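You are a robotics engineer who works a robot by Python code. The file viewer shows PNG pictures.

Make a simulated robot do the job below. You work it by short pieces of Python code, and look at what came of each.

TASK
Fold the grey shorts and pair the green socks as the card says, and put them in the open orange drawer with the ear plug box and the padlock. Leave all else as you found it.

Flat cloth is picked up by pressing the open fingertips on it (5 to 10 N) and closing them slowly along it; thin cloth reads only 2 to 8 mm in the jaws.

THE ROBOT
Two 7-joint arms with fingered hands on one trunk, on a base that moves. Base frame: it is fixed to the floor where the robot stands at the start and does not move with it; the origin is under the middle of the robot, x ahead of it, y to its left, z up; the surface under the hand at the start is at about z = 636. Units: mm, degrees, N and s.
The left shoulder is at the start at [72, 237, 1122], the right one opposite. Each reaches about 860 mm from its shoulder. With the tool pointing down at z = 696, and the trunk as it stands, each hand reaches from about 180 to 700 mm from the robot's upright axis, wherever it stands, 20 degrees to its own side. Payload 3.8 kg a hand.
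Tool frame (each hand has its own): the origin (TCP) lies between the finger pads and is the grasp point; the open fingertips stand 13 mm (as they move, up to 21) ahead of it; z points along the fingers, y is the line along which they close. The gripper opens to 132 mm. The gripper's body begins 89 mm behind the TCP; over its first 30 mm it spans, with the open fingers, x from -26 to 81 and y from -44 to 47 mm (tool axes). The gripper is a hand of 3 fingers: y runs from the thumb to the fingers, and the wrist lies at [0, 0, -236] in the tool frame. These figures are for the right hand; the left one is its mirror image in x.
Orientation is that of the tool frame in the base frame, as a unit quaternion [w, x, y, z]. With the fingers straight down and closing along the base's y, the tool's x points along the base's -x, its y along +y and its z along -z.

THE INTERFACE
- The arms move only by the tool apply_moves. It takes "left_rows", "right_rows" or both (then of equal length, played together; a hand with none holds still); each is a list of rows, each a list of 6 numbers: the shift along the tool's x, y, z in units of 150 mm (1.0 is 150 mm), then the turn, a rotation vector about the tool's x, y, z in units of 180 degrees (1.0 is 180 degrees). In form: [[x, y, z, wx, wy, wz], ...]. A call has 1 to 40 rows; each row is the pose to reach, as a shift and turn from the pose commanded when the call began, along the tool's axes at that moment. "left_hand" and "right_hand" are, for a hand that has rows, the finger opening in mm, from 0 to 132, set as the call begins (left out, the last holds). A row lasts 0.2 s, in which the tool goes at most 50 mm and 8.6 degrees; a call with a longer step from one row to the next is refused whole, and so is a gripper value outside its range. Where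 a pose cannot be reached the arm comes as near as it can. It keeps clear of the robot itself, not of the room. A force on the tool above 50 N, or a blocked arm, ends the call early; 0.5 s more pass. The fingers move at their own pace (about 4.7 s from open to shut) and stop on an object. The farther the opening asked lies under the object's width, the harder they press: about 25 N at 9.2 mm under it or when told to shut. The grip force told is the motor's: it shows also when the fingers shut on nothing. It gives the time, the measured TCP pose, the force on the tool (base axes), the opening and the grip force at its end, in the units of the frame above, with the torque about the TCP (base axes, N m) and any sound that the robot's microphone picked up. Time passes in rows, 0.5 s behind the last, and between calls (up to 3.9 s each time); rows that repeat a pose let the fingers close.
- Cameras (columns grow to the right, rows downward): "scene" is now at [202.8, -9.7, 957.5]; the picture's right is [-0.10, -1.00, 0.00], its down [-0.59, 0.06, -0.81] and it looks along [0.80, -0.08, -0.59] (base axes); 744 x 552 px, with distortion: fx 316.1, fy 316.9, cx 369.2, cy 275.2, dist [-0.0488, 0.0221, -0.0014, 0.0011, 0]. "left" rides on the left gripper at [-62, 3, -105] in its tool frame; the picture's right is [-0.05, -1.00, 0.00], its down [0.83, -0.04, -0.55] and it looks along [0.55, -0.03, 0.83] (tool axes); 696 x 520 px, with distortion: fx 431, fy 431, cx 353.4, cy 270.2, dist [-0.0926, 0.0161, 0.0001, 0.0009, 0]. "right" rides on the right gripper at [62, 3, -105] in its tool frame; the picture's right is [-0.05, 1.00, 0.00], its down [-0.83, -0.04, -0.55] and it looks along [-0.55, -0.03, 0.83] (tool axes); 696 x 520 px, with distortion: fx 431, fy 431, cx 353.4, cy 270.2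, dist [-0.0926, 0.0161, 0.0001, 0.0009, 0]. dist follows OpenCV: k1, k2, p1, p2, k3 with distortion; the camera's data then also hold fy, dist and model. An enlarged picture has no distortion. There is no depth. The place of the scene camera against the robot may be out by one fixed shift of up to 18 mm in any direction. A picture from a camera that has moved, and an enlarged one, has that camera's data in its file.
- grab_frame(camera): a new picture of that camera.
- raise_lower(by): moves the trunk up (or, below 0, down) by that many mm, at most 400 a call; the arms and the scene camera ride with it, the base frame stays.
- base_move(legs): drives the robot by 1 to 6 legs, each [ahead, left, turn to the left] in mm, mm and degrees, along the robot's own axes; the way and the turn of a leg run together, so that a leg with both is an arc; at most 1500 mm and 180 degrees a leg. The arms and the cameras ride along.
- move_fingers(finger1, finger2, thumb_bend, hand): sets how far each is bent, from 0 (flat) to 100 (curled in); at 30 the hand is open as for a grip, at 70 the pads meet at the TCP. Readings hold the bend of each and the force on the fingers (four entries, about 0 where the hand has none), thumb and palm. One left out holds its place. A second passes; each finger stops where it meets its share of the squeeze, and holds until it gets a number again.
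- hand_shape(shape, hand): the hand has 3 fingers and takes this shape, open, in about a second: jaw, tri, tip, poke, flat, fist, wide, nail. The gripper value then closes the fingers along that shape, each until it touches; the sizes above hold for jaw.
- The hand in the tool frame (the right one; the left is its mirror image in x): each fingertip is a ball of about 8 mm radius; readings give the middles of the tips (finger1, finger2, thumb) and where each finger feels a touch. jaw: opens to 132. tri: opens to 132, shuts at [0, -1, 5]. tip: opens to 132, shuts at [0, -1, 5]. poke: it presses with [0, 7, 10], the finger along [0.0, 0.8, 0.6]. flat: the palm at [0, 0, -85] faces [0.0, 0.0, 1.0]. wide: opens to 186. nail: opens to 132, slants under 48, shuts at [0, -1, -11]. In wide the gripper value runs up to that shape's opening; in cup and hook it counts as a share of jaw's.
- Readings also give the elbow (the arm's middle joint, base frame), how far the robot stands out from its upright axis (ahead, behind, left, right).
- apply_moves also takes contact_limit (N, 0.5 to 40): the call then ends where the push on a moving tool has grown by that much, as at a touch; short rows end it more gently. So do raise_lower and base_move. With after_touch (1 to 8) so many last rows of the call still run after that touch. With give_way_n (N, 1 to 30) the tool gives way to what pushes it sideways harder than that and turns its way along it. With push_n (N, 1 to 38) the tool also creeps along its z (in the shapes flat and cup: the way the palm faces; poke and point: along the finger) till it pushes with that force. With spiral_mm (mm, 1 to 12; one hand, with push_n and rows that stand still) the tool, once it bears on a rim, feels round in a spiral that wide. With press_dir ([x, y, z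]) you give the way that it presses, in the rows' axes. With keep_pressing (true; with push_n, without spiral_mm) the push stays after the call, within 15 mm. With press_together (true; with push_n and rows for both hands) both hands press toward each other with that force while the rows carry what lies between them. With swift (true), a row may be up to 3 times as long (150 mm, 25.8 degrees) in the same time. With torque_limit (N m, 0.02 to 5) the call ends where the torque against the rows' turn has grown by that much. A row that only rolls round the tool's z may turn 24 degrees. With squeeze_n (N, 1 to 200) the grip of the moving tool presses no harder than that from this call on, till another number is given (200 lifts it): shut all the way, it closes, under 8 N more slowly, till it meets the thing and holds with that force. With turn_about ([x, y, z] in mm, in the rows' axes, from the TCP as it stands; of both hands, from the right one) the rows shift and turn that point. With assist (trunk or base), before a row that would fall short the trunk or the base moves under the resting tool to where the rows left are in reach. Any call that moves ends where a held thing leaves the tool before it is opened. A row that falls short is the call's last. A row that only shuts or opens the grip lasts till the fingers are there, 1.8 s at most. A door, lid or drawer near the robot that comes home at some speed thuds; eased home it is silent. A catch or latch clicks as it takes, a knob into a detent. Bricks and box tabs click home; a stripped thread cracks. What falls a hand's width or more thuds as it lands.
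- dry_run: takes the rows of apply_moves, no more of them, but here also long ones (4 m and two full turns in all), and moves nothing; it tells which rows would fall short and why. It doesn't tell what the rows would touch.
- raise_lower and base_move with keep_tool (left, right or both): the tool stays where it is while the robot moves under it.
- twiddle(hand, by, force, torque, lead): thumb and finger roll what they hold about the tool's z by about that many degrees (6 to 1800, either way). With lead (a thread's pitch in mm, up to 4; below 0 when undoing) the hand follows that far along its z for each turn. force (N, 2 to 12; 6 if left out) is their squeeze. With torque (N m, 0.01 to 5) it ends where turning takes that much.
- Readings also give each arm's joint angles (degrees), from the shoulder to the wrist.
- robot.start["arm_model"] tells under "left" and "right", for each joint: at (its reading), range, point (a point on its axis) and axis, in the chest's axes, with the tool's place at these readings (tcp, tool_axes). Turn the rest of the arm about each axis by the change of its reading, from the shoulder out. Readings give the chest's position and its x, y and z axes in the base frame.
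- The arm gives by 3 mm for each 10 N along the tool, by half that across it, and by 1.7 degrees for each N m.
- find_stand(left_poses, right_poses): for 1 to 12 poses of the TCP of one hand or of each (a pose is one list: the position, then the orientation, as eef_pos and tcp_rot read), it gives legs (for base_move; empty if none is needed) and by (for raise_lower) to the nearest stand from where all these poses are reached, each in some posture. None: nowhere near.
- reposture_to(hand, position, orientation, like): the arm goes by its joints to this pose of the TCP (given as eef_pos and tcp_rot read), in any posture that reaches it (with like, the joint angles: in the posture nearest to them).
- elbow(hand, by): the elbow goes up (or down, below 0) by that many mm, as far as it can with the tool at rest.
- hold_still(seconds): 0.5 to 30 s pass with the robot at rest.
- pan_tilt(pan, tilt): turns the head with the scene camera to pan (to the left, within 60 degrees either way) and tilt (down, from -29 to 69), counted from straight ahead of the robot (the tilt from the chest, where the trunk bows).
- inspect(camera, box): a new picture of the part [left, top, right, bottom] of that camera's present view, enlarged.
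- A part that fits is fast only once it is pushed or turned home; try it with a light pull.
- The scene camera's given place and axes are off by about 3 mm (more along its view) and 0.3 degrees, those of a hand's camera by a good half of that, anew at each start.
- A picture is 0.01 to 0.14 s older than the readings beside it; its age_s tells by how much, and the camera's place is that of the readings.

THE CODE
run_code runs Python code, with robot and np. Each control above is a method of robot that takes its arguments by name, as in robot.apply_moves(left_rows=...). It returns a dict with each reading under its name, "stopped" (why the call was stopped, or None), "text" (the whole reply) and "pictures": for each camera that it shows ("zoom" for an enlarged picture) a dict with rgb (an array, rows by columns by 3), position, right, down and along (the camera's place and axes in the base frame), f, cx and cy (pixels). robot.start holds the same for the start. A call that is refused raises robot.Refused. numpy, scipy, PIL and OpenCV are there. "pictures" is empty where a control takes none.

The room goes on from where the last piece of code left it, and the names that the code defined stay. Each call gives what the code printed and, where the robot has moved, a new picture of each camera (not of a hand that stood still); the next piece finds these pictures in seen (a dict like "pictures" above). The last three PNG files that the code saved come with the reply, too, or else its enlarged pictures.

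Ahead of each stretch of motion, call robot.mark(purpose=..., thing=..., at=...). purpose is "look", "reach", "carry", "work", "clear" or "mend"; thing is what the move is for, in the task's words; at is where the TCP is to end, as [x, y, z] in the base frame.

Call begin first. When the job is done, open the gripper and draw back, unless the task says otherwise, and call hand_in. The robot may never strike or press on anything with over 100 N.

Request:
begin()

```text
The code runs in /workdir/runs/start0.
t: 0.0
left_eef_pos: [351.4, 110.2, 903.4]
left_tcp_rot: [-0.003, 0.003, 1.0, -0.003]
left_force: [0.0, 0.0, 0.0]
left_wrist_torque: [0.0, 0.0, 0.0]
left_width: 131.8
left_gripper_force: 0.0
left_shape: jaw
left_bend: [30.0, 30.0, 30.0]
left_finger forces: [0.0, 0.1, 0.0, 0.0, 0.0, 0.1]
left_fingertips: [[-12.3, 73.9, 5.2], [12.5, 73.8, 4.2], [0.2, -75.0, 3.7]]
left_joint angles: [92.2, 57.1, -58.7, 131.9, -88.9, 97.1, 4.2]
left_elbow: [346.1, 408.0, 1099.8]
right_eef_pos: [461.7, -270.5, 946.0]
right_tcp_rot: [0.005, 0.0, 1.0, 0.002]
right_force: [0.0, 0.0, 0.0]
right_wrist_torque: [0.0, 0.0, 0.0]
right_width: 131.8
right_gripper_force: 0.0
right_shape: jaw
right_bend: [30.0, 30.0, 30.0]
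right_finger forces: [0.0, 0.1, 0.0, 0.0, 0.0, 0.0]
right_fingertips: [[12.2, 74.4, 5.0], [-11.5, 74.4, 5.5], [-0.4, -75.1, 3.8]]
right_joint angles: [86.7, 78.9, -50.7, 112.5, -84.4, 97.2, 144.9]
right_elbow: [266.0, -494.9, 1138.9]
trunk travel left (down, up): [-416.0, 66.0]
robot x, y, heading: [3.7, -3.0, 0.1]
stands out: [510.0, 280.0, 470.0, 560.0]
chest position: [27.3, -0.1, 1118.2]
chest axes: [[0.9302, 0.0, -0.367], [0.0, 1.0, 0.0], [0.367, 0.0, 0.9302]]
head pan, tilt: [-5.5, 36.1]
at 0 s; pictures: scene, right, left
```

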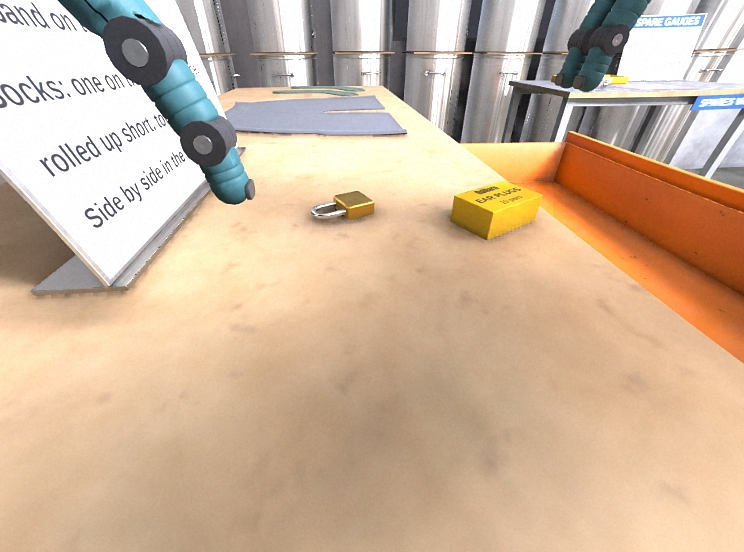

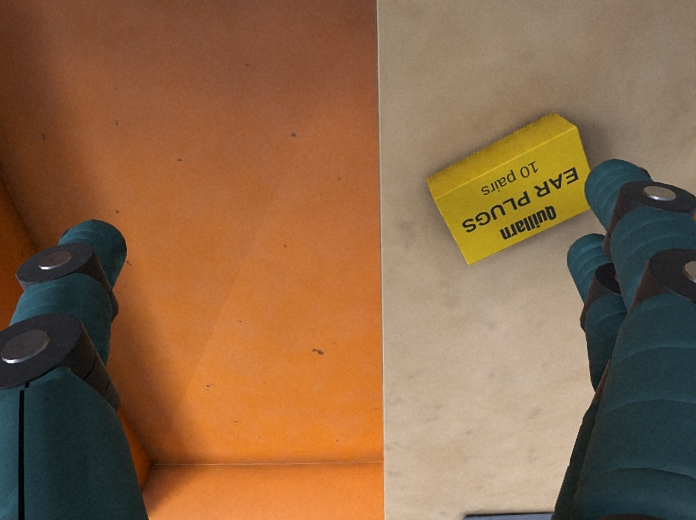

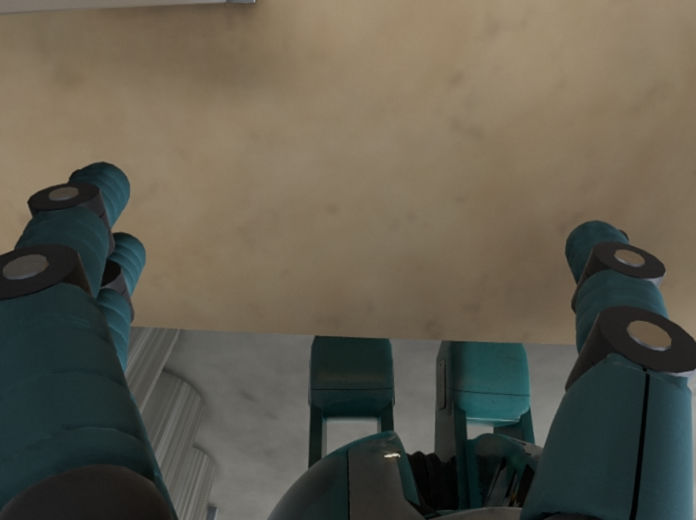

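```python
import json
def short(d):
    for k,v in d.items():
        if k=='pictures':
            for c,p in v.items():
                print(c,{a:(b if a!='rgb' else b.shape) for a,b in p.items()})
        elif k=='text': pass
        else: print(k,v)
short(robot.start)
print([m for m in dir(robot) if not m.startswith('_')])
r=robot.inspect(camera='scene',box=[200,60,440,160])
r=robot.inspect(camera='scene',box=[0,0,260,300])
```

```text
stopped None
t 0.0
left_eef_pos [351.4, 110.2, 903.4]
left_tcp_rot [-0.003, 0.003, 1.0, -0.003]
left_force [0.0, 0.0, 0.0]
left_wrist_torque [0.0, 0.0, 0.0]
left_width 131.8
left_gripper_force 0.0
left_shape jaw
left_bend [30.0, 30.0, 30.0]
left_finger forces [0.0, 0.1, 0.0, 0.0, 0.0, 0.1]
left_fingertips [[-12.3, 73.9, 5.2], [12.5, 73.8, 4.2], [0.2, -75.0, 3.7]]
left_joint angles [92.2, 57.1, -58.7, 131.9, -88.9, 97.1, 4.2]
left_elbow [346.1, 408.0, 1099.8]
right_eef_pos [461.7, -270.5, 946.0]
right_tcp_rot [0.005, 0.0, 1.0, 0.002]
right_force [0.0, 0.0, 0.0]
right_wrist_torque [0.0, 0.0, 0.0]
right_width 131.8
right_gripper_force 0.0
right_shape jaw
right_bend [30.0, 30.0, 30.0]
right_finger forces [0.0, 0.1, 0.0, 0.0, 0.0, 0.0]
right_fingertips [[12.2, 74.4, 5.0], [-11.5, 74.4, 5.5], [-0.4, -75.1, 3.8]]
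right_joint angles [86.7, 78.9, -50.7, 112.5, -84.4, 97.2, 144.9]
right_elbow [266.0, -494.9, 1138.9]
trunk travel left (down, up) [-416.0, 66.0]
robot x, y, heading [3.7, -3.0, 0.1]
stands out [510.0, 280.0, 470.0, 560.0]
chest position [27.3, -0.1, 1118.2]
chest axes [[0.9302, 0.0, -0.367], [0.0, 1.0, 0.0], [0.367, 0.0, 0.9302]]
head pan, tilt [-5.5, 36.1]
scene {'position': array([202.8,  -9.7, 957.5]), 'right': array([-0.0954, -0.9954,  0.    ]), 'down': array([-0.5859,  0.0561, -0.8085]), 'along': array([ 0.8048, -0.0771, -0.5885]), 'f': 316.1, 'cx': 369.2, 'cy': 275.2, 'fy': 316.9, 'dist': array([-0.0488,  0.0221, -0.0014,  0.0011,  0.    ]), 'model': 'radial', 'age_s': 0.09, 'rgb': (552, 744, 3)}
right {'position': array([ 399.6, -268. , 1051. ]), 'right': array([0.053 , 0.9986, 0.004 ]), 'down': array([ 0.8252, -0.0461,  0.5629]), 'along': array([ 0.5623, -0.0265, -0.8266]), 'f': 431.0, 'cx': 353.4, 'cy': 270.2, 'fy': 431.0, 'dist': array([-0.0926,  0.0161,  0.0001,  0.0009,  0.    ]), 'model': 'radial', 'age_s': 0.124, 'rgb': (520, 696, 3)}
left {'position': array([ 414.3,  114.7, 1008.2]), 'right': array([ 0.047 , -0.9989,  0.0059]), 'down': array([-0.8268, -0.0357,  0.5613]), 'along': array([-0.5605, -0.0313, -0.8275]), 'f': 431.0, 'cx': 353.4, 'cy': 270.2, 'fy': 431.0, 'dist': array([-0.0926,  0.0161,  0.0001,  0.0009,  0.    ]), 'model': 'radial', 'age_s': 0.113, 'rgb': (520, 696, 3)}
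arm_model {'left': {'at': [92.23, 57.08, -58.7, 131.86, -88.93, 97.13, 4.17], 'range': [[-66.0, 170.0], [-23.0, 147.0], [-147.0, 147.0], [2.0, 144.0], [-164.0, 164.0], [-115.0, 115.0], [-172.0, 172.0]], 'point': [[20.0, 173.9, 0.0], [40.4, 236.6, 20.2], [114.5, 295.0, 41.3], [303.2, 408.1, 100.1], [319.2, 311.7, 120.3], [295.1, 111.7, 139.4], [315.0, 111.3, 88.1]], 'axis': [[0.0, -0.9553, -0.2955], [-0.0388, -0.2953, 0.9546], [-0.7667, -0.6039, -0.218], [0.3661, -0.1323, -0.9211], [0.1188, 0.9884, -0.0947], [0.9297, -0.0772, 0.3603], [-0.3608, 0.0071, 0.9326]], 'slides': [False, False, False, False, False, False, False], 'tcp': [380.4, 110.0, -81.0], 'tool_axes': [[-0.9326, 0.0045, -0.3609], [0.0068, 1.0, -0.005], [0.3608, -0.0071, -0.9326]]}, 'right': {'at': [86.72, 78.89, -50.72, 112.51, -84.39, 97.22, 144.88], 'range': [[-66.0, 170.0], [-23.0, 147.0], [-147.0, 147.0], [2.0, 144.0], [-164.0, 164.0], [-115.0, 115.0], [-172.0, 172.0]], 'point': [[20.0, -173.9, 0.0], [40.4, -237.2, 18.4], [86.1, -319.4, 41.0], [214.2, -495.4, 107.5], [281.0, -435.5, 150.8], [378.3, -271.4, 218.3], [399.0, -271.2, 167.3]], 'axis': [[0.0, -0.9553, 0.2955], [-0.0572, -0.295, -0.9538], [0.4733, -0.8492, 0.2343], [-0.5122, -0.0489, 0.8575], [0.4808, 0.8109, 0.3335], [-0.7583, 0.5755, -0.3061], [0.3762, 0.003, -0.9265]], 'slides': [False, False, False, False, False, False, False], 'tcp': [467.2, -270.7, -0.7], 'tool_axes': [[-0.9265, 0.0003, -0.3762], [-0.0008, 1.0, 0.0029], [0.3762, 0.003, -0.9265]]}}
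['Refused', 'start']
at 0 s; pictures: 002_zoom.png, 003_zoom.png
```

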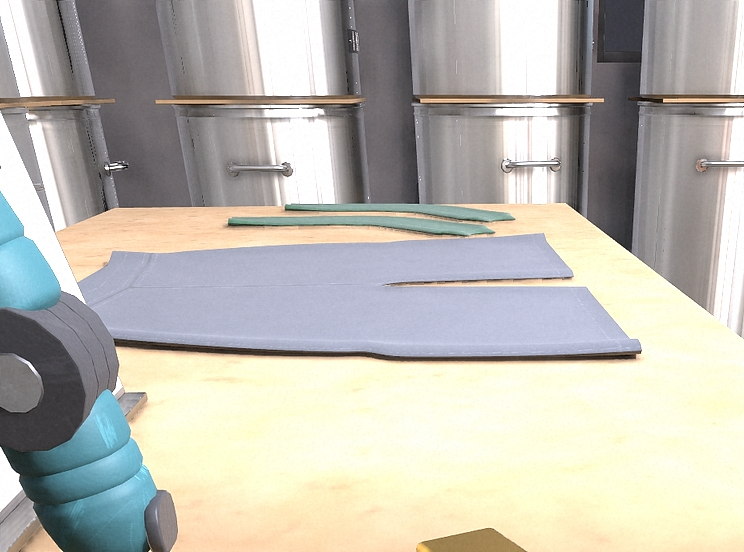

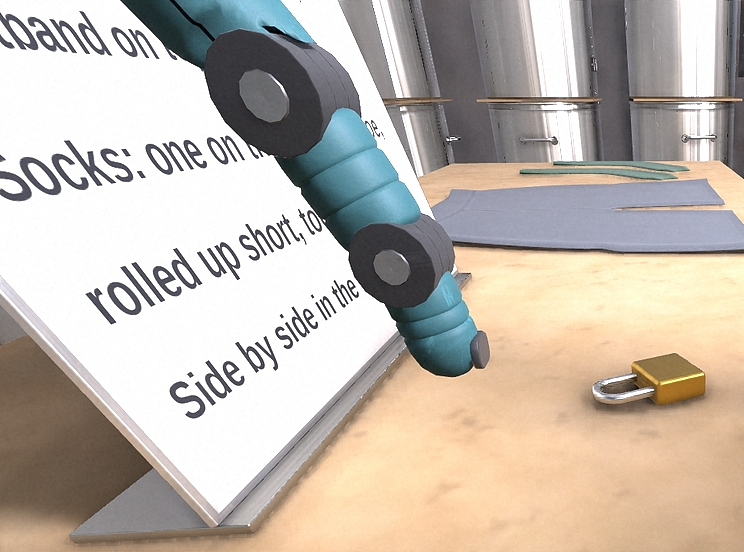

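```python
import cv2
from PIL import Image
from scipy.spatial.transform import Rotation as Rot
np.set_printoptions(precision=1,suppress=True,linewidth=150)
def camK(p):
    return np.array([[p['f'],0,p['cx']],[0,p.get('fy',p['f']) or p['f'],p['cy']],[0,0,1.]])
def camD(p):
    d=p.get('dist',None)
    return np.zeros(5) if d is None else np.array(d,float)
def camR(p):
    R=np.array([p['right'],p['down'],p['along']],float)
    u,s,vt=np.linalg.svd(R); return u@vt
def ray(p,u,v):
    x=cv2.undistortPointsIter(np.array([[[u,v]]],float),camK(p),camD(p),None,None,(3,50,1e-9))[0,0]
    d=camR(p).T@np.array([x[0],x[1],1.]); return np.array(p['position'],float),d/np.linalg.norm(d)
def onz(p,u,v,z):
    o,d=ray(p,u,v); return o+d*(z-o[2])/d[2]
def proj(p,X):
    X=np.atleast_2d(np.array(X,float)); Xc=(X-p['position'])@camR(p).T
    return cv2.projectPoints(Xc,np.zeros(3),np.zeros(3),camK(p),camD(p))[0][:,0]
def tri(*obs):
    A=np.zeros((3,3));b=np.zeros(3);rs=[]
    for p,u,v in obs:
        o,d=ray(p,u,v);M=np.eye(3)-np.outer(d,d);A+=M;b+=M@o;rs.append((o,d))
    X=np.linalg.solve(A,b)
    return X,[round(float(np.linalg.norm(np.cross(X-o,d))),1) for o,d in rs]
def save(a,name,sc=1):
    im=Image.fromarray(np.asarray(a).astype(np.uint8))
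    if sc!=1: im=im.resize((int(im.width*sc),int(im.height*sc)),Image.LANCZOS)
    im.save(name)
S0=robot.start['pictures']
s,rr,ll=S0['scene'],S0['right'],S0['left']
# box top corners
for a,b in [((453,195),(470,264)),((492,209),(578,126)),((543,194),(441,200)),((504,180),(470,264)),((453,195),(590,205)),((487,239),(554,113))]:
    print(a,b,tri((s,*a),(rr,*b)))
print('drawer corner',tri((s,555,181),(rr,153,463)))
```

```text
(453, 195) (470, 264) (array([ 595. , -174.9,  783.4]), [16.6, 16.6])
(492, 209) (578, 126) (array([ 466.4, -153. ,  832.2]), [1.8, 1.8])
(543, 194) (441, 200) (array([ 503.7, -224.2,  831.7]), [0.6, 0.6])
(504, 180) (470, 264) (array([ 549.4, -202.6,  830.6]), [0.5, 0.5])
(453, 195) (590, 205) (array([ 515.6, -131.6,  826.6]), [2.3, 2.3])
(487, 239) (554, 113) (array([ 466.7, -154.1,  800.7]), [0.4, 0.4])
drawer corner (array([1083.8, -664. ,  629.3]), [1.0, 1.0])
at 0 s; pictures: none, as the robot has not moved
```

```python
ZT=800
for n,(u,v) in dict(tab_farL=(234,88),tab_farR=(381,87),edge1=(743,362),edge2=(463,143),sh_nr=(407,133),sh_nl=(232,131),sh_fr=(375,96),sh_fl=(238,102),sock1a=(275,93),sock1b=(362,95),sock2a=(292,88),sock2b=(366,90),lock=(353,212),cardn=(31,293),cardn2=(127,290)).items():
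    print(n,onz(s,u,v,ZT))
for u,v in [(377,0),(385,519),(465,515)]: print('r',onz(rr,u,v,ZT))
for u,v in [(153,463),(383,461),(0,165),(40,255)]: print('r floor',onz(rr,u,v,632))
for u,v in [(135,326),(575,344),(255,3),(0,12)]: print('l',onz(ll,u,v,ZT))
for u,v in [(555,181),(743,285),(515,181)]: print('s floor',onz(s,u,v,632))
for u,v in [(566,143),(463,143),(568,132),(743,190)]: print('s 750',onz(s,u,v,750))
r=robot.inspect(camera='scene',box=[420,0,744,300])
```

```text
tab_farL [2052.5  490.1  800. ]
tab_farR [1975.7 -237.3  800. ]
edge1 [ 304.  -253.1  800. ]
edge2 [ 851.6 -262.6  800. ]
sh_nr [ 950.  -166.6  800. ]
sh_nl [1020.8  236.6  800. ]
sh_fr [1623.2 -168.6  800. ]
sh_fl [1527.9  344.5  800. ]
sock1a [1790.4  249.7  800. ]
sock1b [1661.6 -119.5  800. ]
sock2a [1990.8  197.4  800. ]
sock2b [1847.5 -152.   800. ]
lock [544.5 -23.4 800. ]
cardn [419.3 243.8 800. ]
cardn2 [416.3 167.8 800. ]
r [ 405.5 -255.4  800. ]
r [ 940.5 -257.1  800. ]
r [ 939.3 -159.3  800. ]
r floor [1080.8 -661.3  632. ]
r floor [1086.3 -251.6  632. ]
r floor [ 527.9 -651.2  632. ]
r floor [ 641.5 -657.1  632. ]
l [222.9 248.  800. ]
l [218.9 -47.3 800. ]
l [407.8 154.9 800. ]
l [404.4 269.7 800. ]
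s floor [1074.9 -658.5  632. ]
s floor [ 556.9 -684.6  632. ]
s floor [1083.8 -534.7  632. ]
s 750 [1041.5 -627.7  750. ]
s 750 [1057.6 -342.9  750. ]
s 750 [1172.4 -718.4  750. ]
s 750 [ 681.  -736.7  750. ]
at 0 s; pictures: 004_zoom.png
```

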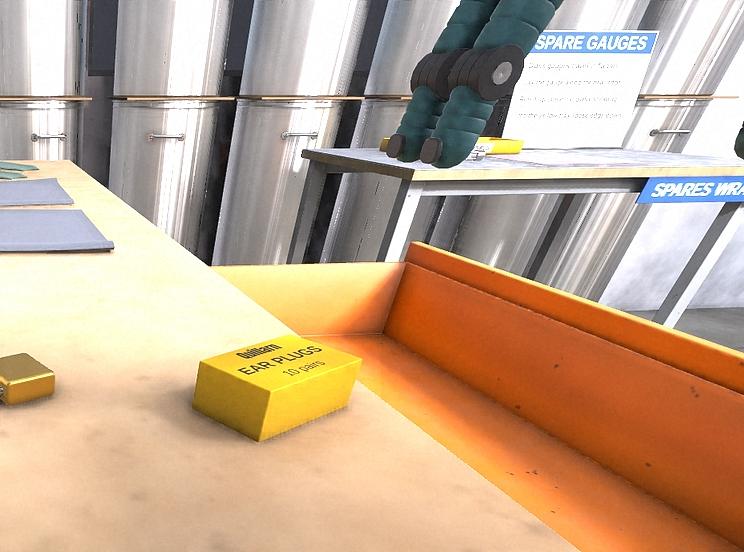

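```python
robot.mark(purpose='look',thing='card',at=[351,110,903])
r=robot.pan_tilt(pan=28,tilt=8)
print(r['text'])
```

```text
t: 1.4
left_eef_pos: [351.4, 110.2, 903.4]
left_tcp_rot: [-0.003, 0.003, 1.0, -0.003]
left_force: [-0.1, 0.0, 0.0]
left_wrist_torque: [0.01, -0.01, 0.0]
left_width: 131.8
left_gripper_force: 0.1
left_shape: jaw
left_bend: [30.0, 30.0, 30.0]
left_finger forces: [0.1, 0.0, 0.0, 0.0, 0.1, 0.0]
left_fingertips: [[-12.3, 73.9, 5.2], [12.5, 73.8, 4.2], [0.2, -75.0, 3.7]]
left_joint angles: [92.2, 57.1, -58.7, 131.9, -88.9, 97.1, 4.2]
left_elbow: [346.1, 408.0, 1099.8]
right_eef_pos: [461.7, -270.5, 946.0]
right_tcp_rot: [0.005, 0.0, 1.0, 0.002]
right_force: [-0.1, -0.1, 0.0]
right_wrist_torque: [0.01, -0.02, 0.0]
right_width: 131.8
right_gripper_force: 0.1
right_shape: jaw
right_bend: [30.0, 30.0, 30.0]
right_finger forces: [0.0, 0.0, 0.1, 0.0, 0.1, 0.0]
right_fingertips: [[12.2, 74.4, 5.0], [-11.5, 74.4, 5.5], [-0.4, -75.1, 3.8]]
right_joint angles: [86.7, 78.9, -50.7, 112.5, -84.4, 97.2, 144.9]
right_elbow: [266.0, -494.9, 1138.9]
trunk travel left (down, up): [-416.0, 66.0]
robot x, y, heading: [3.7, -3.0, 0.1]
stands out: [510.0, 280.0, 470.0, 560.0]
chest position: [27.3, -0.1, 1118.2]
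chest axes: [[0.9302, 0.0, -0.367], [0.0, 1.0, 0.0], [0.367, 0.0, 0.9302]]
head pan, tilt: [28.0, 8.1]
at 1 s; pictures: scene
```

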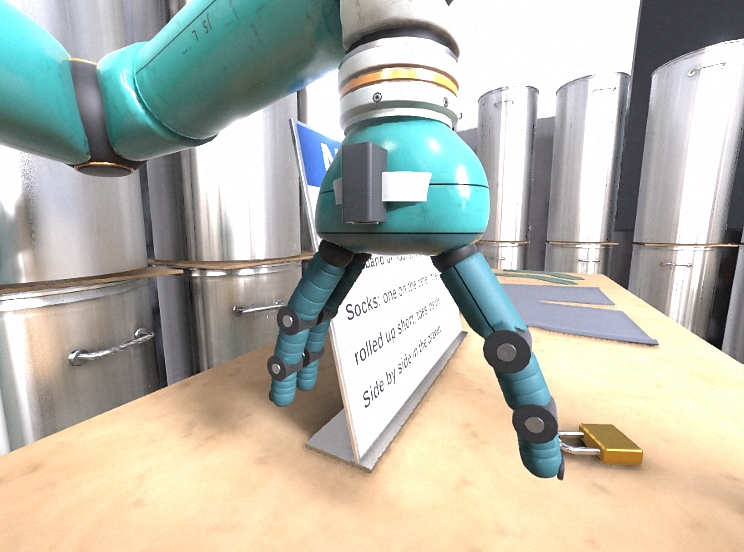

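```python
s1=seen['scene']
print({a:b for a,b in s1.items() if a!='rgb'})
z1=robot.inspect(camera='scene',box=[540,390,680,494])['pictures']['zoom']
z2=robot.inspect(camera='scene',box=[300,220,520,480])['pictures']['zoom']
z3=robot.inspect(camera='right',box=[400,90,640,270])['pictures']['zoom']
for z in (z1,z2,z3): print({a:(b if a!='rgb' else b.shape) for a,b in z.items()})
```

```text
{'position': array([ 198.8,   51.8, 1010.4]), 'right': array([ 0.5, -0.9,  0. ]), 'down': array([-0.1, -0.1, -1. ]), 'along': array([ 0.9,  0.5, -0.1]), 'f': 316.1, 'cx': 369.2, 'cy': 275.2, 'fy': 316.9, 'dist': array([-0.,  0., -0.,  0.,  0.]), 'model': 'radial', 'age_s': 0.109}
{'position': array([ 198.8,   51.8, 1010.4]), 'right': array([ 0.5, -0.9,  0. ]), 'down': array([-0.1, -0.1, -1. ]), 'along': array([ 0.9,  0.5, -0.1]), 'f': 1611.5, 'cx': -882.5, 'cy': -594.7, 'age_s': 0.109, 'rgb': (552, 744, 3)}
{'position': array([ 198.8,   51.8, 1010.4]), 'right': array([ 0.5, -0.9,  0. ]), 'down': array([-0.1, -0.1, -1. ]), 'along': array([ 0.9,  0.5, -0.1]), 'f': 657.9, 'cx': 285.2, 'cy': 115.3, 'age_s': 0.109, 'rgb': (552, 744, 3)}
{'position': array([ 399.6, -268. , 1051. ]), 'right': array([0.1, 1. , 0. ]), 'down': array([ 0.8, -0. ,  0.6]), 'along': array([ 0.6, -0. , -0.8]), 'f': 1169.9, 'cx': -126.8, 'cy': 517.6, 'age_s': 0.109, 'rgb': (517, 696, 3)}
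at 1 s; pictures: 007_zoom.png, 008_zoom.png, 009_zoom.png
```

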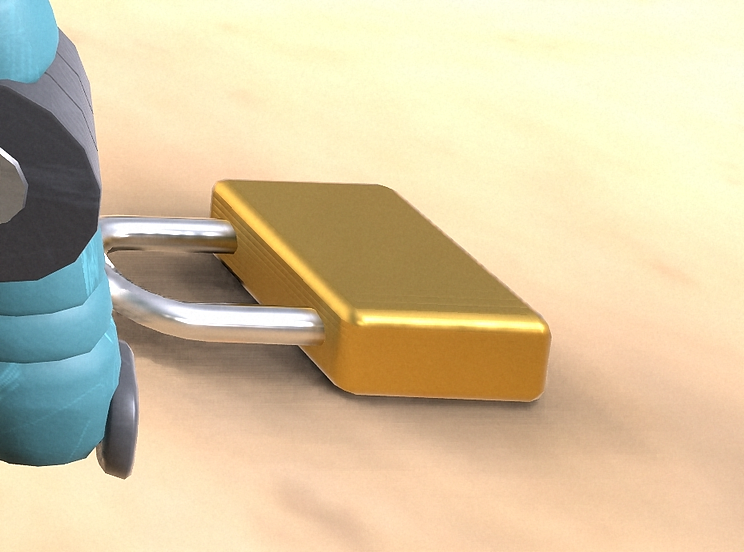

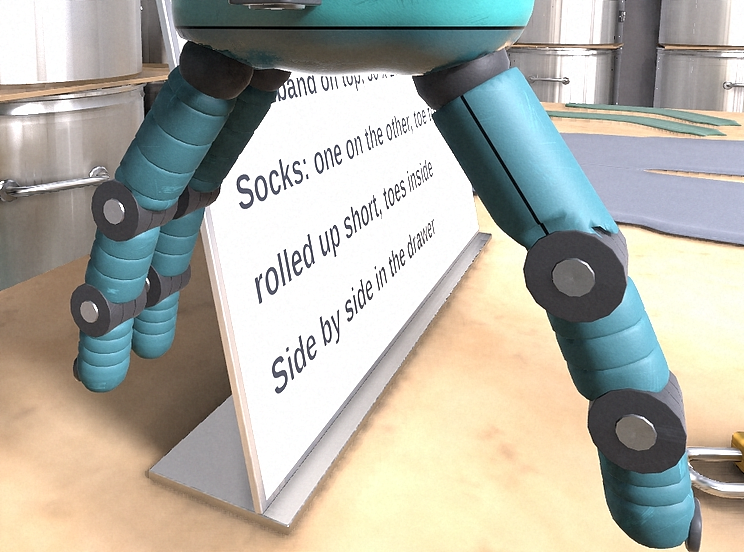

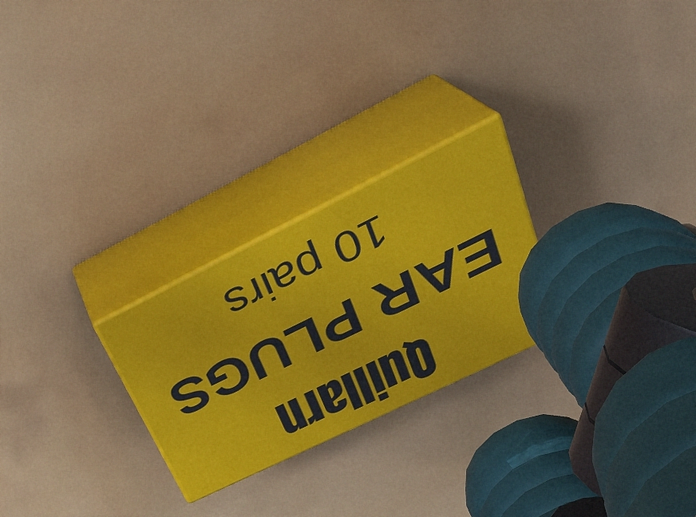

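```python
np.set_printoptions(precision=2,suppress=True,linewidth=150)
for uv in [(345,393),(540,402),(218,250)]: print('lock bottom',onz(z1,*uv,800))
for uv in [(348,314),(549,320),(390,184),(217,180)]: print('lock top',onz(z1,*uv,815))
print(tri((z1,348,314),(s,347,208)),tri((z1,549,320),(s,374,203)),tri((z1,390,184),(s,360,191)),tri((z1,217,180),(s,333,196)))
for uv in [(74,270),(433,73)]: print('box bottom',onz(z3,*uv,800))
for uv in [(95,325),(499,112),(190,502)]: print('box top',onz(z3,*uv,831))
for uv in [(146,474),(290,530),(492,235)]: print('card base',onz(z2,*uv,802))
print('card top',ray(s1,292,119))
o,d=ray(s1,292,119); print(o+d*(425-o[0])/d[0])
```

```text
lock bottom [524.36 -18.18 800.  ]
lock bottom [537.65 -47.65 800.  ]
lock bottom [559.47  -3.43 800.  ]
lock top [524.11 -17.27 815.  ]
lock top [538.55 -47.63 815.  ]
lock top [573.13 -31.78 815.  ]
lock top [558.75  -2.   815.  ]
(array([521.67, -16.47, 815.97]), [0.5, 0.5]) (array([542.68, -48.33, 811.76]), [1.0, 1.0]) (array([584.05, -34.4 , 809.57]), [0.3, 0.3]) (array([555.9 ,  -1.38, 816.23]), [0.3, 0.3])
box bottom [ 504.98 -226.93  800.  ]
box bottom [ 465.83 -154.69  800.  ]
box top [ 504.15 -227.18  831.  ]
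box top [ 465.31 -155.01  831.  ]
box top [ 549.   -203.42  831.  ]
card base [415.69 240.45 802.  ]
card base [416.9  165.41 802.  ]
card base [849.05 165.63 802.  ]
card top (array([ 198.8,   51.8, 1010.4]), array([0.72, 0.63, 0.31]))
[ 425.    249.29 1107.91]
at 1 s; pictures: none, as the robot has not moved
```

```python
from scipy.spatial.transform import Slerp
ST={}
def upd(r):
    for k,v in r.items():
        if k not in('pictures','text'): ST[k]=v
    return r
upd(robot.start)
def q2R(q): return Rot.from_quat([q[1],q[2],q[3],q[0]])
def R2q(R):
    q=R.as_quat(); return [float(q[3]),float(q[0]),float(q[1]),float(q[2])]
def pose(h): return np.array(ST[h+'_eef_pos'],float),q2R(ST[h+'_tcp_rot'])
def Rd(yaw,tilt=0,tdir=0):
    # tool y at angle yaw; fingers down, leaned by tilt so that they point toward azimuth tdir
    a=np.radians(yaw); y=np.array([np.cos(a),np.sin(a),0]); z=np.array([0,0,-1.]); R=Rot.from_matrix(np.c_[np.cross(y,z),y,z])
    if tilt:
        t=np.radians(tdir); ax=np.cross(z,[np.cos(t),np.sin(t),0]); R=Rot.from_rotvec(ax*np.radians(tilt))*R
    return R
def yawof(h):
    y=pose(h)[1].as_matrix()[:,1]; return float(np.degrees(np.arctan2(y[1],y[0])))
def dense(p0,R0,wps,blend=40):
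    P=[np.array(p0,float)]+[np.array(w[0],float) for w in wps]; Rs=[R0]
    for w in wps: Rs.append(w[1] if len(w)>1 and w[1] is not None else Rs[-1])
    L=[max(np.linalg.norm(P[i+1]-P[i]),np.degrees((Rs[i].inv()*Rs[i+1]).magnitude())*5.8,1e-3) for i in range(len(wps))]
    s=np.r_[0,np.cumsum(L)]; ss=np.linspace(0,s[-1],600)
    X=np.array([np.interp(ss,s,[p[k] for p in P]) for k in range(3)]).T
    Q=Slerp(s,Rot.concatenate(Rs))(np.clip(ss,0,s[-1])).as_quat()
    for i in range(1,len(Q)):
        if Q[i]@Q[i-1]<0: Q[i]*=-1
    if blend and len(wps)>1:
        w=int(blend/s[-1]*600); X2=X.copy();Q2=Q.copy()
        for i in range(600):
            k=min(w,i,599-i); X2[i]=X[i-k:i+k+1].mean(0); Q2[i]=Q[i-k:i+k+1].mean(0)
        X,Q=X2,Q2
    return X,Rot.from_quat(Q),s[-1]
def ease(n,a=0.25):
    t=(np.arange(n)+.5)/n; v=np.clip(np.minimum(t,1-t)/a,0,1)*0.75+0.25; c=np.cumsum(v); return c/c[-1]
def torows(p0,R0,Ps,Rs):
    return [[float(x) for x in np.r_[R0.inv().apply(p-p0)/150,(R0.inv()*R).as_rotvec()/np.pi]] for p,R in zip(Ps,Rs)]
def plan(left=None,right=None,step=40,blend=40,n=None,hold=0,start=None):
    D={}
    for h,w in(('left',left),('right',right)):
        if w is not None:
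            p0,R0=(start[h] if start and h in start else pose(h)); D[h]=(p0,R0)+dense(p0,R0,w,blend)
    L=max(d[4] for d in D.values())
    if n is None:
        n=1
        while np.diff(np.r_[0,ease(n)]).max()*L>step: n+=1
    out={}
    for h,(p0,R0,X,Q,_) in D.items():
        idx=np.round(ease(n)*599).astype(int); idx=np.r_[idx,[599]*hold].astype(int)
        out[h+'_rows']=torows(p0,R0,X[idx],[Q[int(i)] for i in idx])
    return out
def rep(r,hs=('left','right')):
    print('t',r.get('t'),'stopped',r.get('stopped'))
    for h in hs:
        print(h,ST[h+'_eef_pos'],'yaw %.1f'%yawof(h),'F',ST[h+'_force'],'w',ST[h+'_width'],'gf',ST[h+'_gripper_force'],'ff',ST[h+'_finger forces'],'\n   tips',ST[h+'_fingertips'],'J',ST[h+'_joint angles'],'elb',ST[h+'_elbow'])
    known=('t:','left_','right_','trunk','robot x','stands','chest','head')
    for l in r['text'].split('\n'):
        if not l.startswith(known): print('  >',l)
def go(left=None,right=None,step=40,blend=40,n=None,hold=0,start=None,quiet=False,**kw):
    rows=plan(left,right,step,blend,n,hold,start); r=upd(robot.apply_moves(**rows,**kw))
    if not quiet: rep(r,[h for h,w in(('left',left),('right',right)) if w is not None])
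    return r
def dry(left=None,right=None,step=40,blend=40,n=None):
    r=robot.dry_run(**plan(left,right,step,blend,n)); print(r['text']); return r
dry(left=[([310,140,1090],Rd(90))],right=[([507,-179,885],Rd(118))])
dry(right=[([507,-179,885],Rd(118)),([507,-179,825],),([507,-179,880],),([500,-400,880],),([500,-420,660],)])
```

```text
every row is in reach
left fingertips at the last pose, as now bent (base frame): [[322.0, 214.0, 1085.0], [298.0, 214.0, 1085.0], [310.0, 65.0, 1086.0]]
right fingertips at the last pose, as now bent (base frame): [[462.0, -119.0, 880.0], [483.0, -108.0, 880.0], [542.0, -245.0, 881.0]]
every row is in reach
right fingertips at the last pose, as now bent (base frame): [[455.0, -361.0, 655.0], [476.0, -349.0, 655.0], [535.0, -487.0, 656.0]]
at 1 s; pictures: scene
```

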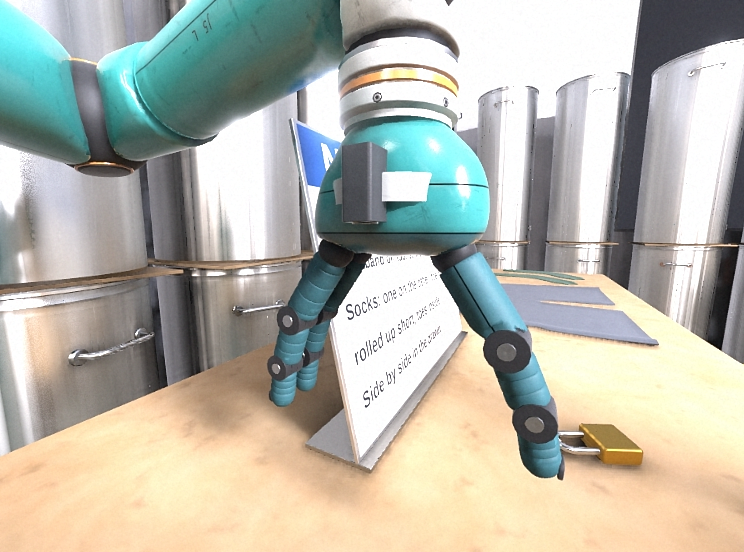

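```python
robot.mark(purpose='reach',thing='ear plug box',at=[507,-179,885])
r=go(left=[([310,140,1090],Rd(90))],right=[([507,-179,885],Rd(118))],right_hand=116)
zc=robot.inspect(camera='scene',box=[270,110,510,480])['pictures']['zoom']
```

```text
t 3.0 stopped None
left [310.0, 139.8, 1090.1] yaw 90.1 F [0.2, 0.1, 0.2] w 131.8 gf 0.0 ff [0.0, 0.1, 0.0, 0.0, 0.0, 0.1] 
   tips [[-12.3, 73.9, 5.2], [12.5, 73.8, 4.2], [0.2, -75.0, 3.7]] J [118.3, 68.4, -49.6, 129.0, -54.9, 104.5, 5.6] elb [313.0, 425.0, 1235.1]
right [507.2, -179.0, 885.1] yaw 118.1 F [0.0, -0.1, 0.1] w 112.1 gf 0.0 ff [0.1, 0.0, 0.1, 0.0, 0.0, 0.0] 
   tips [[12.3, 65.5, 4.8], [-11.3, 66.2, 5.1], [-0.2, -66.0, 4.4]] J [89.4, 59.6, -57.7, 101.5, -94.2, 95.8, 122.5] elb [335.9, -423.2, 1092.9]
  > left joints allow a turn about the tool's z of: [180.0, -180.0]
  > right joints allow a turn about the tool's z of: [50.0, -290.0]
at 3 s; pictures: scene, right, left, 014_zoom.png
```

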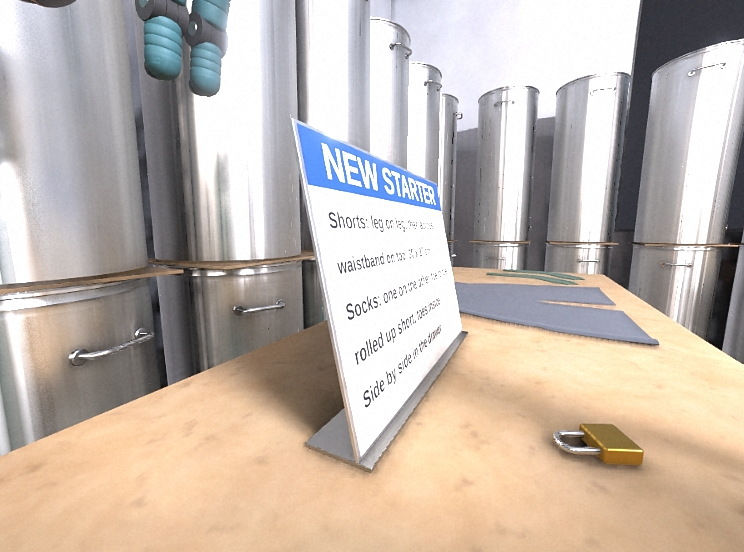

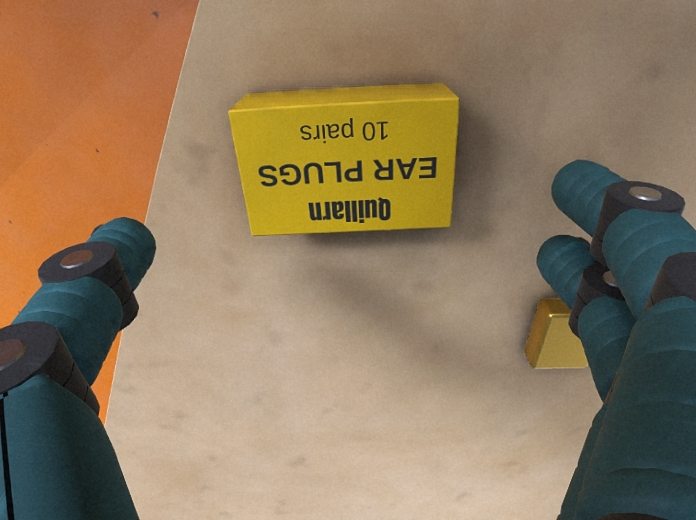

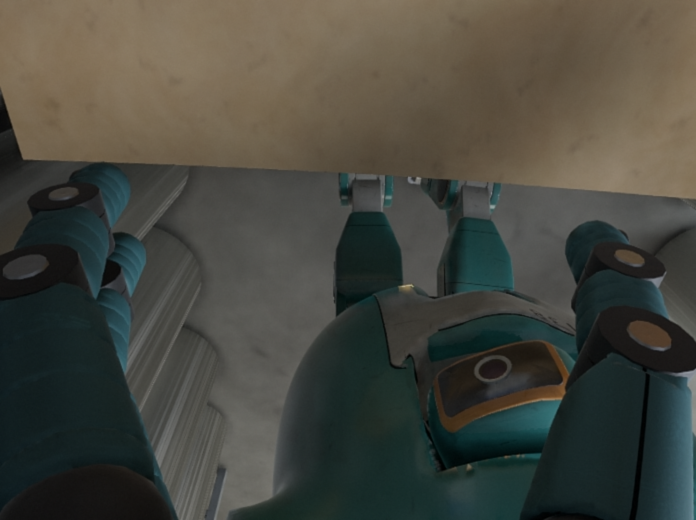

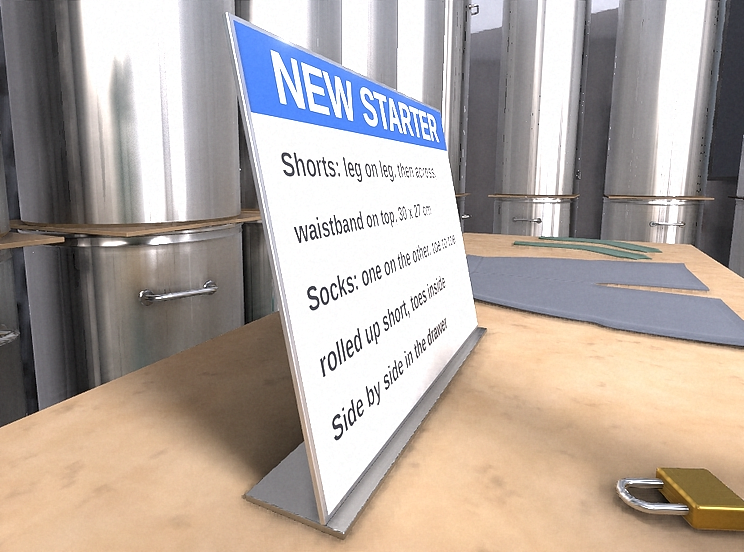

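```python
s2=seen['scene']; r2=seen['right']
zc=robot.inspect(camera='scene',box=[320,195,460,300])['pictures']['zoom']
zd=robot.inspect(camera='scene',box=[470,250,680,370])['pictures']['zoom']
print(tri((r2,229,110),(z3,95,325)),tri((r2,459,97),(z3,499,112)),tri((r2,252,235),(z3,190,502)))
for uv in [(229,110),(459,97),(451,227),(252,235)]: print(onz(r2,*uv,831))
print('lock',onz(r2,541,367,815),onz(r2,551,313,815))
```

```text
(array([ 500.55, -228.9 ,  839.53]), [0.4, 0.4]) (array([ 463.81, -158.77,  837.37]), [0.6, 0.6]) (array([ 542.98, -206.36,  840.97]), [0.6, 0.6])
[ 503.77 -230.42  831.  ]
[ 464.75 -157.31  831.  ]
[ 510.93 -132.06  831.  ]
[ 549.86 -206.54  831.  ]
lock [573.17 -25.5  815.  ] [537.88 -47.57 815.  ]
at 3 s; pictures: 016_zoom.png, 017_zoom.png
```

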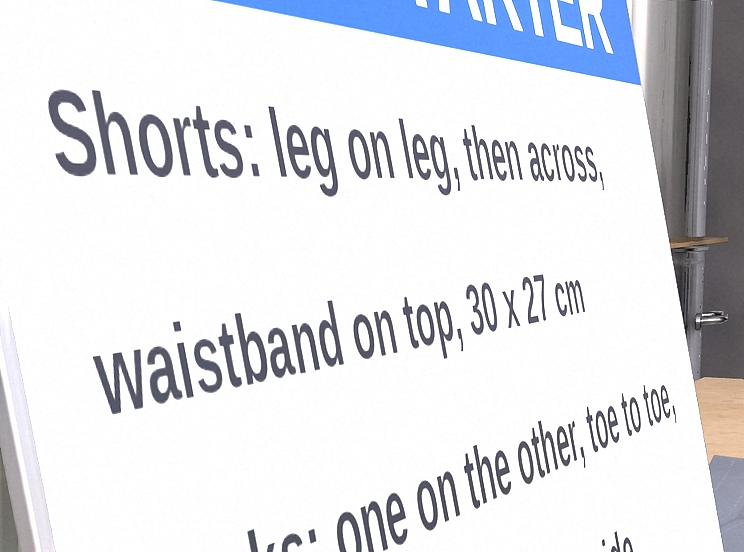

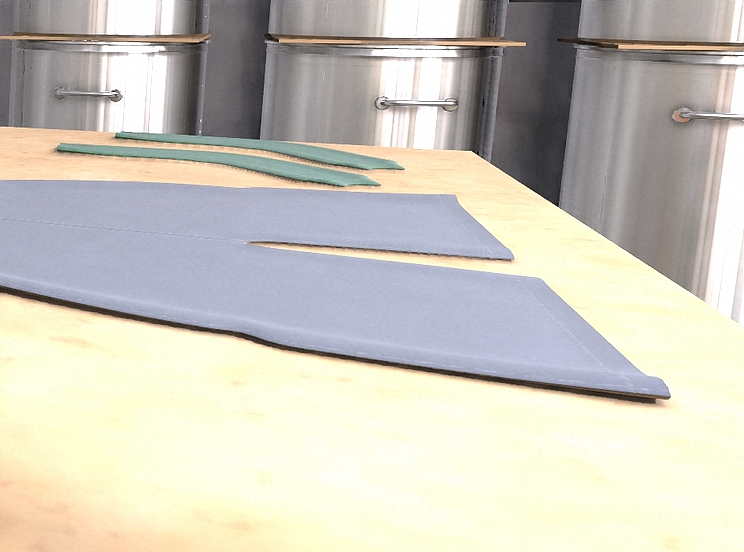

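```python
print(tri((r2,244,93),(z3,74,270)),tri((r2,444,82),(z3,433,73)))
robot.mark(purpose='reach',thing='ear plug box',at=[505,-182,827])
r=go(right=[([505,-182,827],Rd(118.3))],step=25)
r=upd(robot.apply_moves(right_rows=[[0]*6]*3,right_hand=60,squeeze_n=7)); rep(r,['right'])
robot.mark(purpose='look',thing='orange drawer',at=[505,-182,827])
r=upd(robot.pan_tilt(pan=-52,tilt=25))
```

```text
(array([ 500.08, -229.36,  813.31]), [0.7, 0.7]) (array([ 463.99, -158.63,  808.03]), [0.4, 0.4])
t 3.9 stopped None
right [505.3, -182.1, 826.2] yaw 118.0 F [-0.2, 0.6, -0.3] w 115.7 gf 0.0 ff [0.1, 0.0, 0.0, 0.1, 0.1, 0.0] 
   tips [[11.8, 65.9, 5.4], [-12.7, 65.3, 5.0], [-0.2, -66.0, 4.4]] J [84.0, 58.2, -60.3, 101.0, -99.6, 90.5, 121.8] elb [329.9, -425.1, 1065.0]
  > right joints allow a turn about the tool's z of: [50.0, -290.0]
t 5.7 stopped None
right [505.3, -182.3, 826.7] yaw 118.0 F [-0.3, 0.1, -0.3] w 71.8 gf 6.4 ff [3.6, 3.6, 0.0, 0.0, 7.1, 0.1] 
   tips [[12.1, 41.4, 5.0], [-11.8, 41.0, 4.9], [0.2, -51.3, 3.8]] J [84.0, 58.3, -60.2, 101.1, -99.6, 90.5, 121.8] elb [329.9, -425.1, 1065.0]
  > right joints allow a turn about the tool's z of: [50.0, -290.0]
at 8 s; pictures: scene, right
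```

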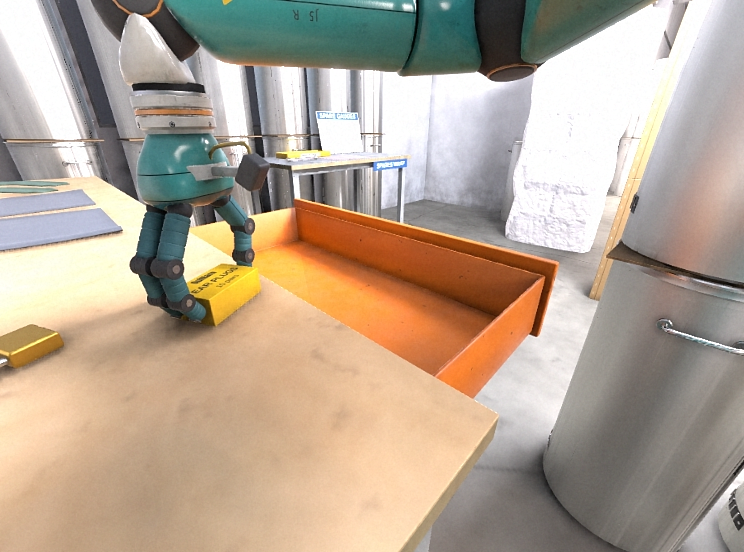

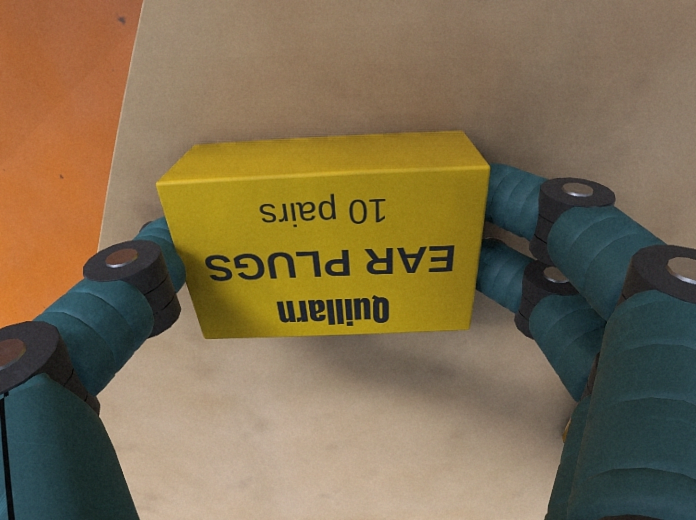

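```python
s3=seen['scene']; r3=seen['right']
print(s3['position'])
for a,b,c in [((156,183),(229,110),(95,325)),((489,165),(459,97),(499,112)),((205,338),(252,235),(190,502)),((195,145),(244,93),(74,270)),((461,131),(444,82),(433,73))]:
    print(tri((r3,*a),(r2,*b),(z3,*c)))
print('far floor corner',tri((s3,299,241),(rr,153,463)),tri((s3,299,241),(s,555,181)))
for n,uv,z in [('wall near top',(543,277),745),('wall far top',(296,208),745),('near wall at table',(434,378),745),('front top near',(557,263),760),('front top far',(295,200),760),('floor near',(497,318),635),('table corner',(498,416),808),('drum base',(543,460),0),('drum base',(560,505),0),('drum base',(620,550),0),('post',(593,298),0),('white',(505,240),0),('white',(588,254),0),('other table leg',(400,222),0),('wall corner',(424,200),0)]:
    print(n,onz(s3,*uv,z))
```

```text
[176.7 -77.8 977.4]
(array([ 497.4 , -229.9 ,  847.94]), [1.9, 2.3, 1.2])
(array([ 465.97, -158.77,  831.96]), [4.8, 1.7, 3.2])
(array([ 538.61, -208.65,  847.15]), [2.8, 2.5, 0.7])
(array([ 497.86, -230.21,  820.61]), [1.7, 1.8, 1.4])
(array([ 465.47, -160.46,  806.62]), [5.1, 2.1, 3.0])
far floor corner (array([1123.79, -685.84,  605.72]), [0.3, 0.3]) (array([1007.25, -609.51,  654.42]), [2.7, 2.7])
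wall near top [ 302.45 -642.13  745.  ]
wall far top [1054.35 -641.45  745.  ]
near wall at table [ 302.26 -303.09  745.  ]
front top near [ 295.58 -686.64  760.  ]
front top far [1100.67 -670.21  760.  ]
floor near [ 364.92 -639.19  635.  ]
table corner [ 217.98 -241.35  808.  ]
drum base [ 230.38 -951.87    0.  ]
drum base [ 148.48 -840.01    0.  ]
drum base [   7.83 -830.57    0.  ]
post [  362.86 -2340.35     0.  ]
white [ 1258.35 -3090.46     0.  ]
white [  574.46 -3230.36     0.  ]
other table leg [ 2399.02 -2876.55     0.  ]
wall corner [ 2921.96 -4093.81    -0.  ]
at 8 s; pictures: none, as the robot has not moved
```

```python
robot.mark(purpose='carry',thing='ear plug box',at=[440,-400,652])
r=go(right=[([500,-190,880],Rd(122)),([450,-390,880],Rd(165)),([440,-400,780],Rd(180)),([440,-400,675],Rd(180))],step=42)
r=go(right=[([440,-400,635],)],step=8,contact_limit=3)
```

```text
t 10.9 stopped None
right [439.4, -400.7, 675.2] yaw -179.8 F [-0.3, 0.3, -0.3] w 72.0 gf 7.5 ff [3.6, 3.7, 0.0, 0.0, 7.2, 0.0] 
   tips [[12.1, 41.4, 5.0], [-11.8, 41.0, 4.9], [0.2, -51.3, 3.8]] J [56.7, 78.6, -62.1, 97.1, -102.8, 63.2, 34.4] elb [209.0, -524.0, 1053.9]
  > right joints allow a turn about the tool's z of: [140.0, -200.0]
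t 12.4 stopped stopped in row 4 (right hand): the force on the tool changed by as much as was asked; the commanded pose now lies on the row's line, as far along as the tool got
right [439.9, -400.5, 661.8] yaw -179.8 F [-0.2, 0.2, -0.5] w 71.8 gf 7.2 ff [3.7, 3.8, 0.0, 0.1, 7.5, 0.1] 
   tips [[11.8, 40.5, 5.1], [-11.9, 39.8, 5.2], [0.2, -51.3, 3.8]] J [56.0, 77.0, -62.4, 95.4, -103.9, 62.3, 34.1] elb [211.2, -521.0, 1045.1]
  > right joints allow a turn about the tool's z of: [140.0, -200.0]
  > stopped in row 4 (right hand): the force on the tool changed by as much as was asked; the commanded pose now lies on the row's line, as far along as the tool got
at 12 s; pictures: scene, right
```

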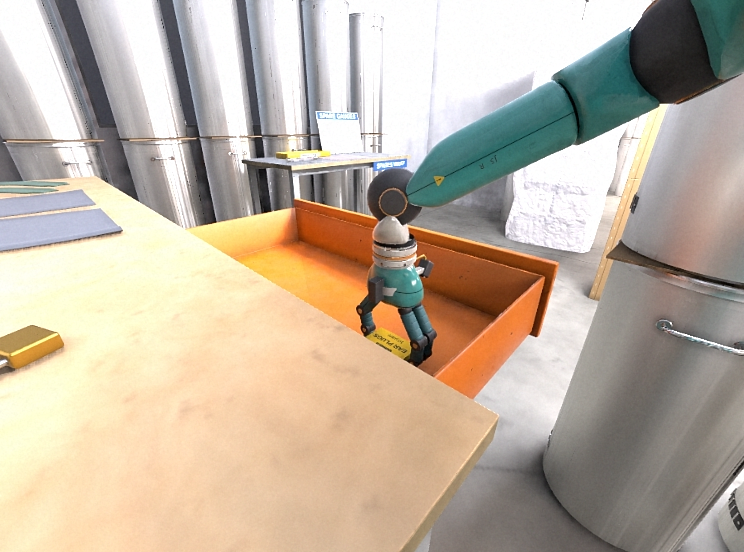

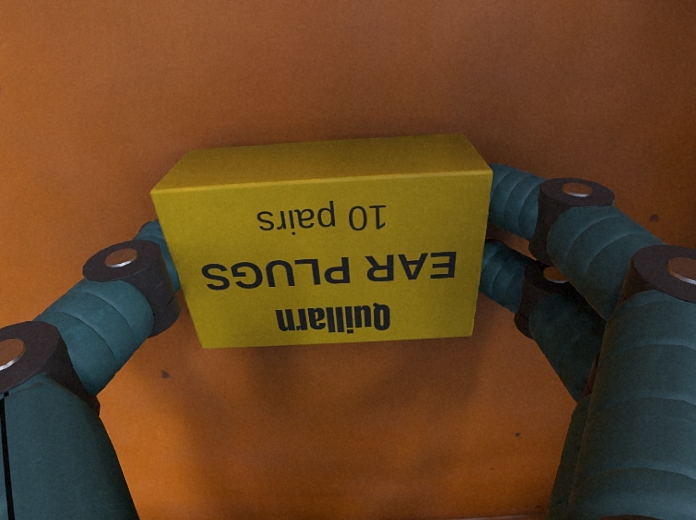

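```python
robot.mark(purpose='clear',thing='ear plug box',at=[440,-400,780])
p,R=pose('right')
rows=[[0]*6]*2+[[0,0,-z/150,0,0,0] for z in (8,30,65,105)]
r=upd(robot.apply_moves(right_rows=rows,right_hand=104))
robot.mark(purpose='reach',thing='padlock',at=[548,-25,860])
r=go(right=[([450,-385,880],Rd(183)),([540,-60,880],Rd(204)),([548,-25,858],Rd(204))],step=45,right_hand=62)
```

```text
t 18.4 stopped None
right [548.3, -24.7, 859.2] yaw -156.2 F [-0.3, 0.2, -0.2] w 61.6 gf 0.0 ff [0.0, 0.0, 0.0, 0.0, 0.0, 0.0] 
   tips [[12.1, 38.8, 4.9], [-11.3, 38.9, 5.4], [-0.4, -39.6, 4.0]] J [97.4, 32.9, -62.8, 77.9, -101.1, 94.9, 40.0] elb [390.0, -279.0, 1074.0]
  > right joints allow a turn about the tool's z of: [140.0, -210.0]
at 19 s; pictures: scene, right
```

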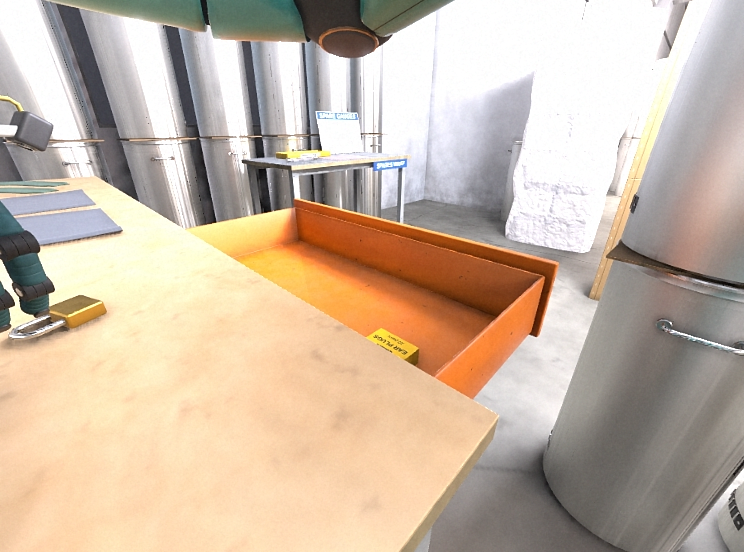

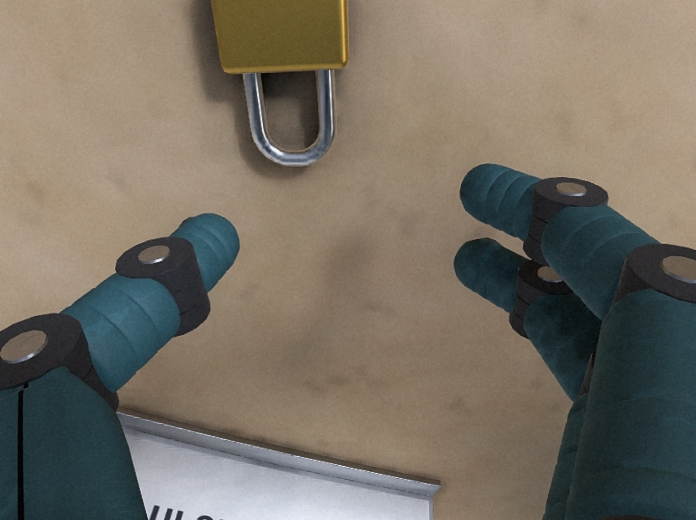

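```python
s4=seen['scene']; r4=seen['right']
print(s4['position'],s3['position'])
for uv in [(224,72),(348,68)]: print('top edge',onz(r4,*uv,815))
print('shackle tip',onz(r4,296,166,808))
print('scene',onz(s4,80,306,815),onz(s3,25,337,815))
z4=robot.inspect(camera='scene',box=[0,270,130,370])['pictures']['zoom']
z5=robot.inspect(camera='scene',box=[0,160,160,280])['pictures']['zoom']
```

```text
[176.8 -77.9 978. ] [176.7 -77.8 977.4]
top edge [602.88 -46.59 815.  ]
top edge [565.17 -61.65 815.  ]
shackle tip [571.22 -21.   808.  ]
scene [582.96 -66.42 815.  ] [546.62 -26.1  815.  ]
at 19 s; pictures: 028_zoom.png, 029_zoom.png
```

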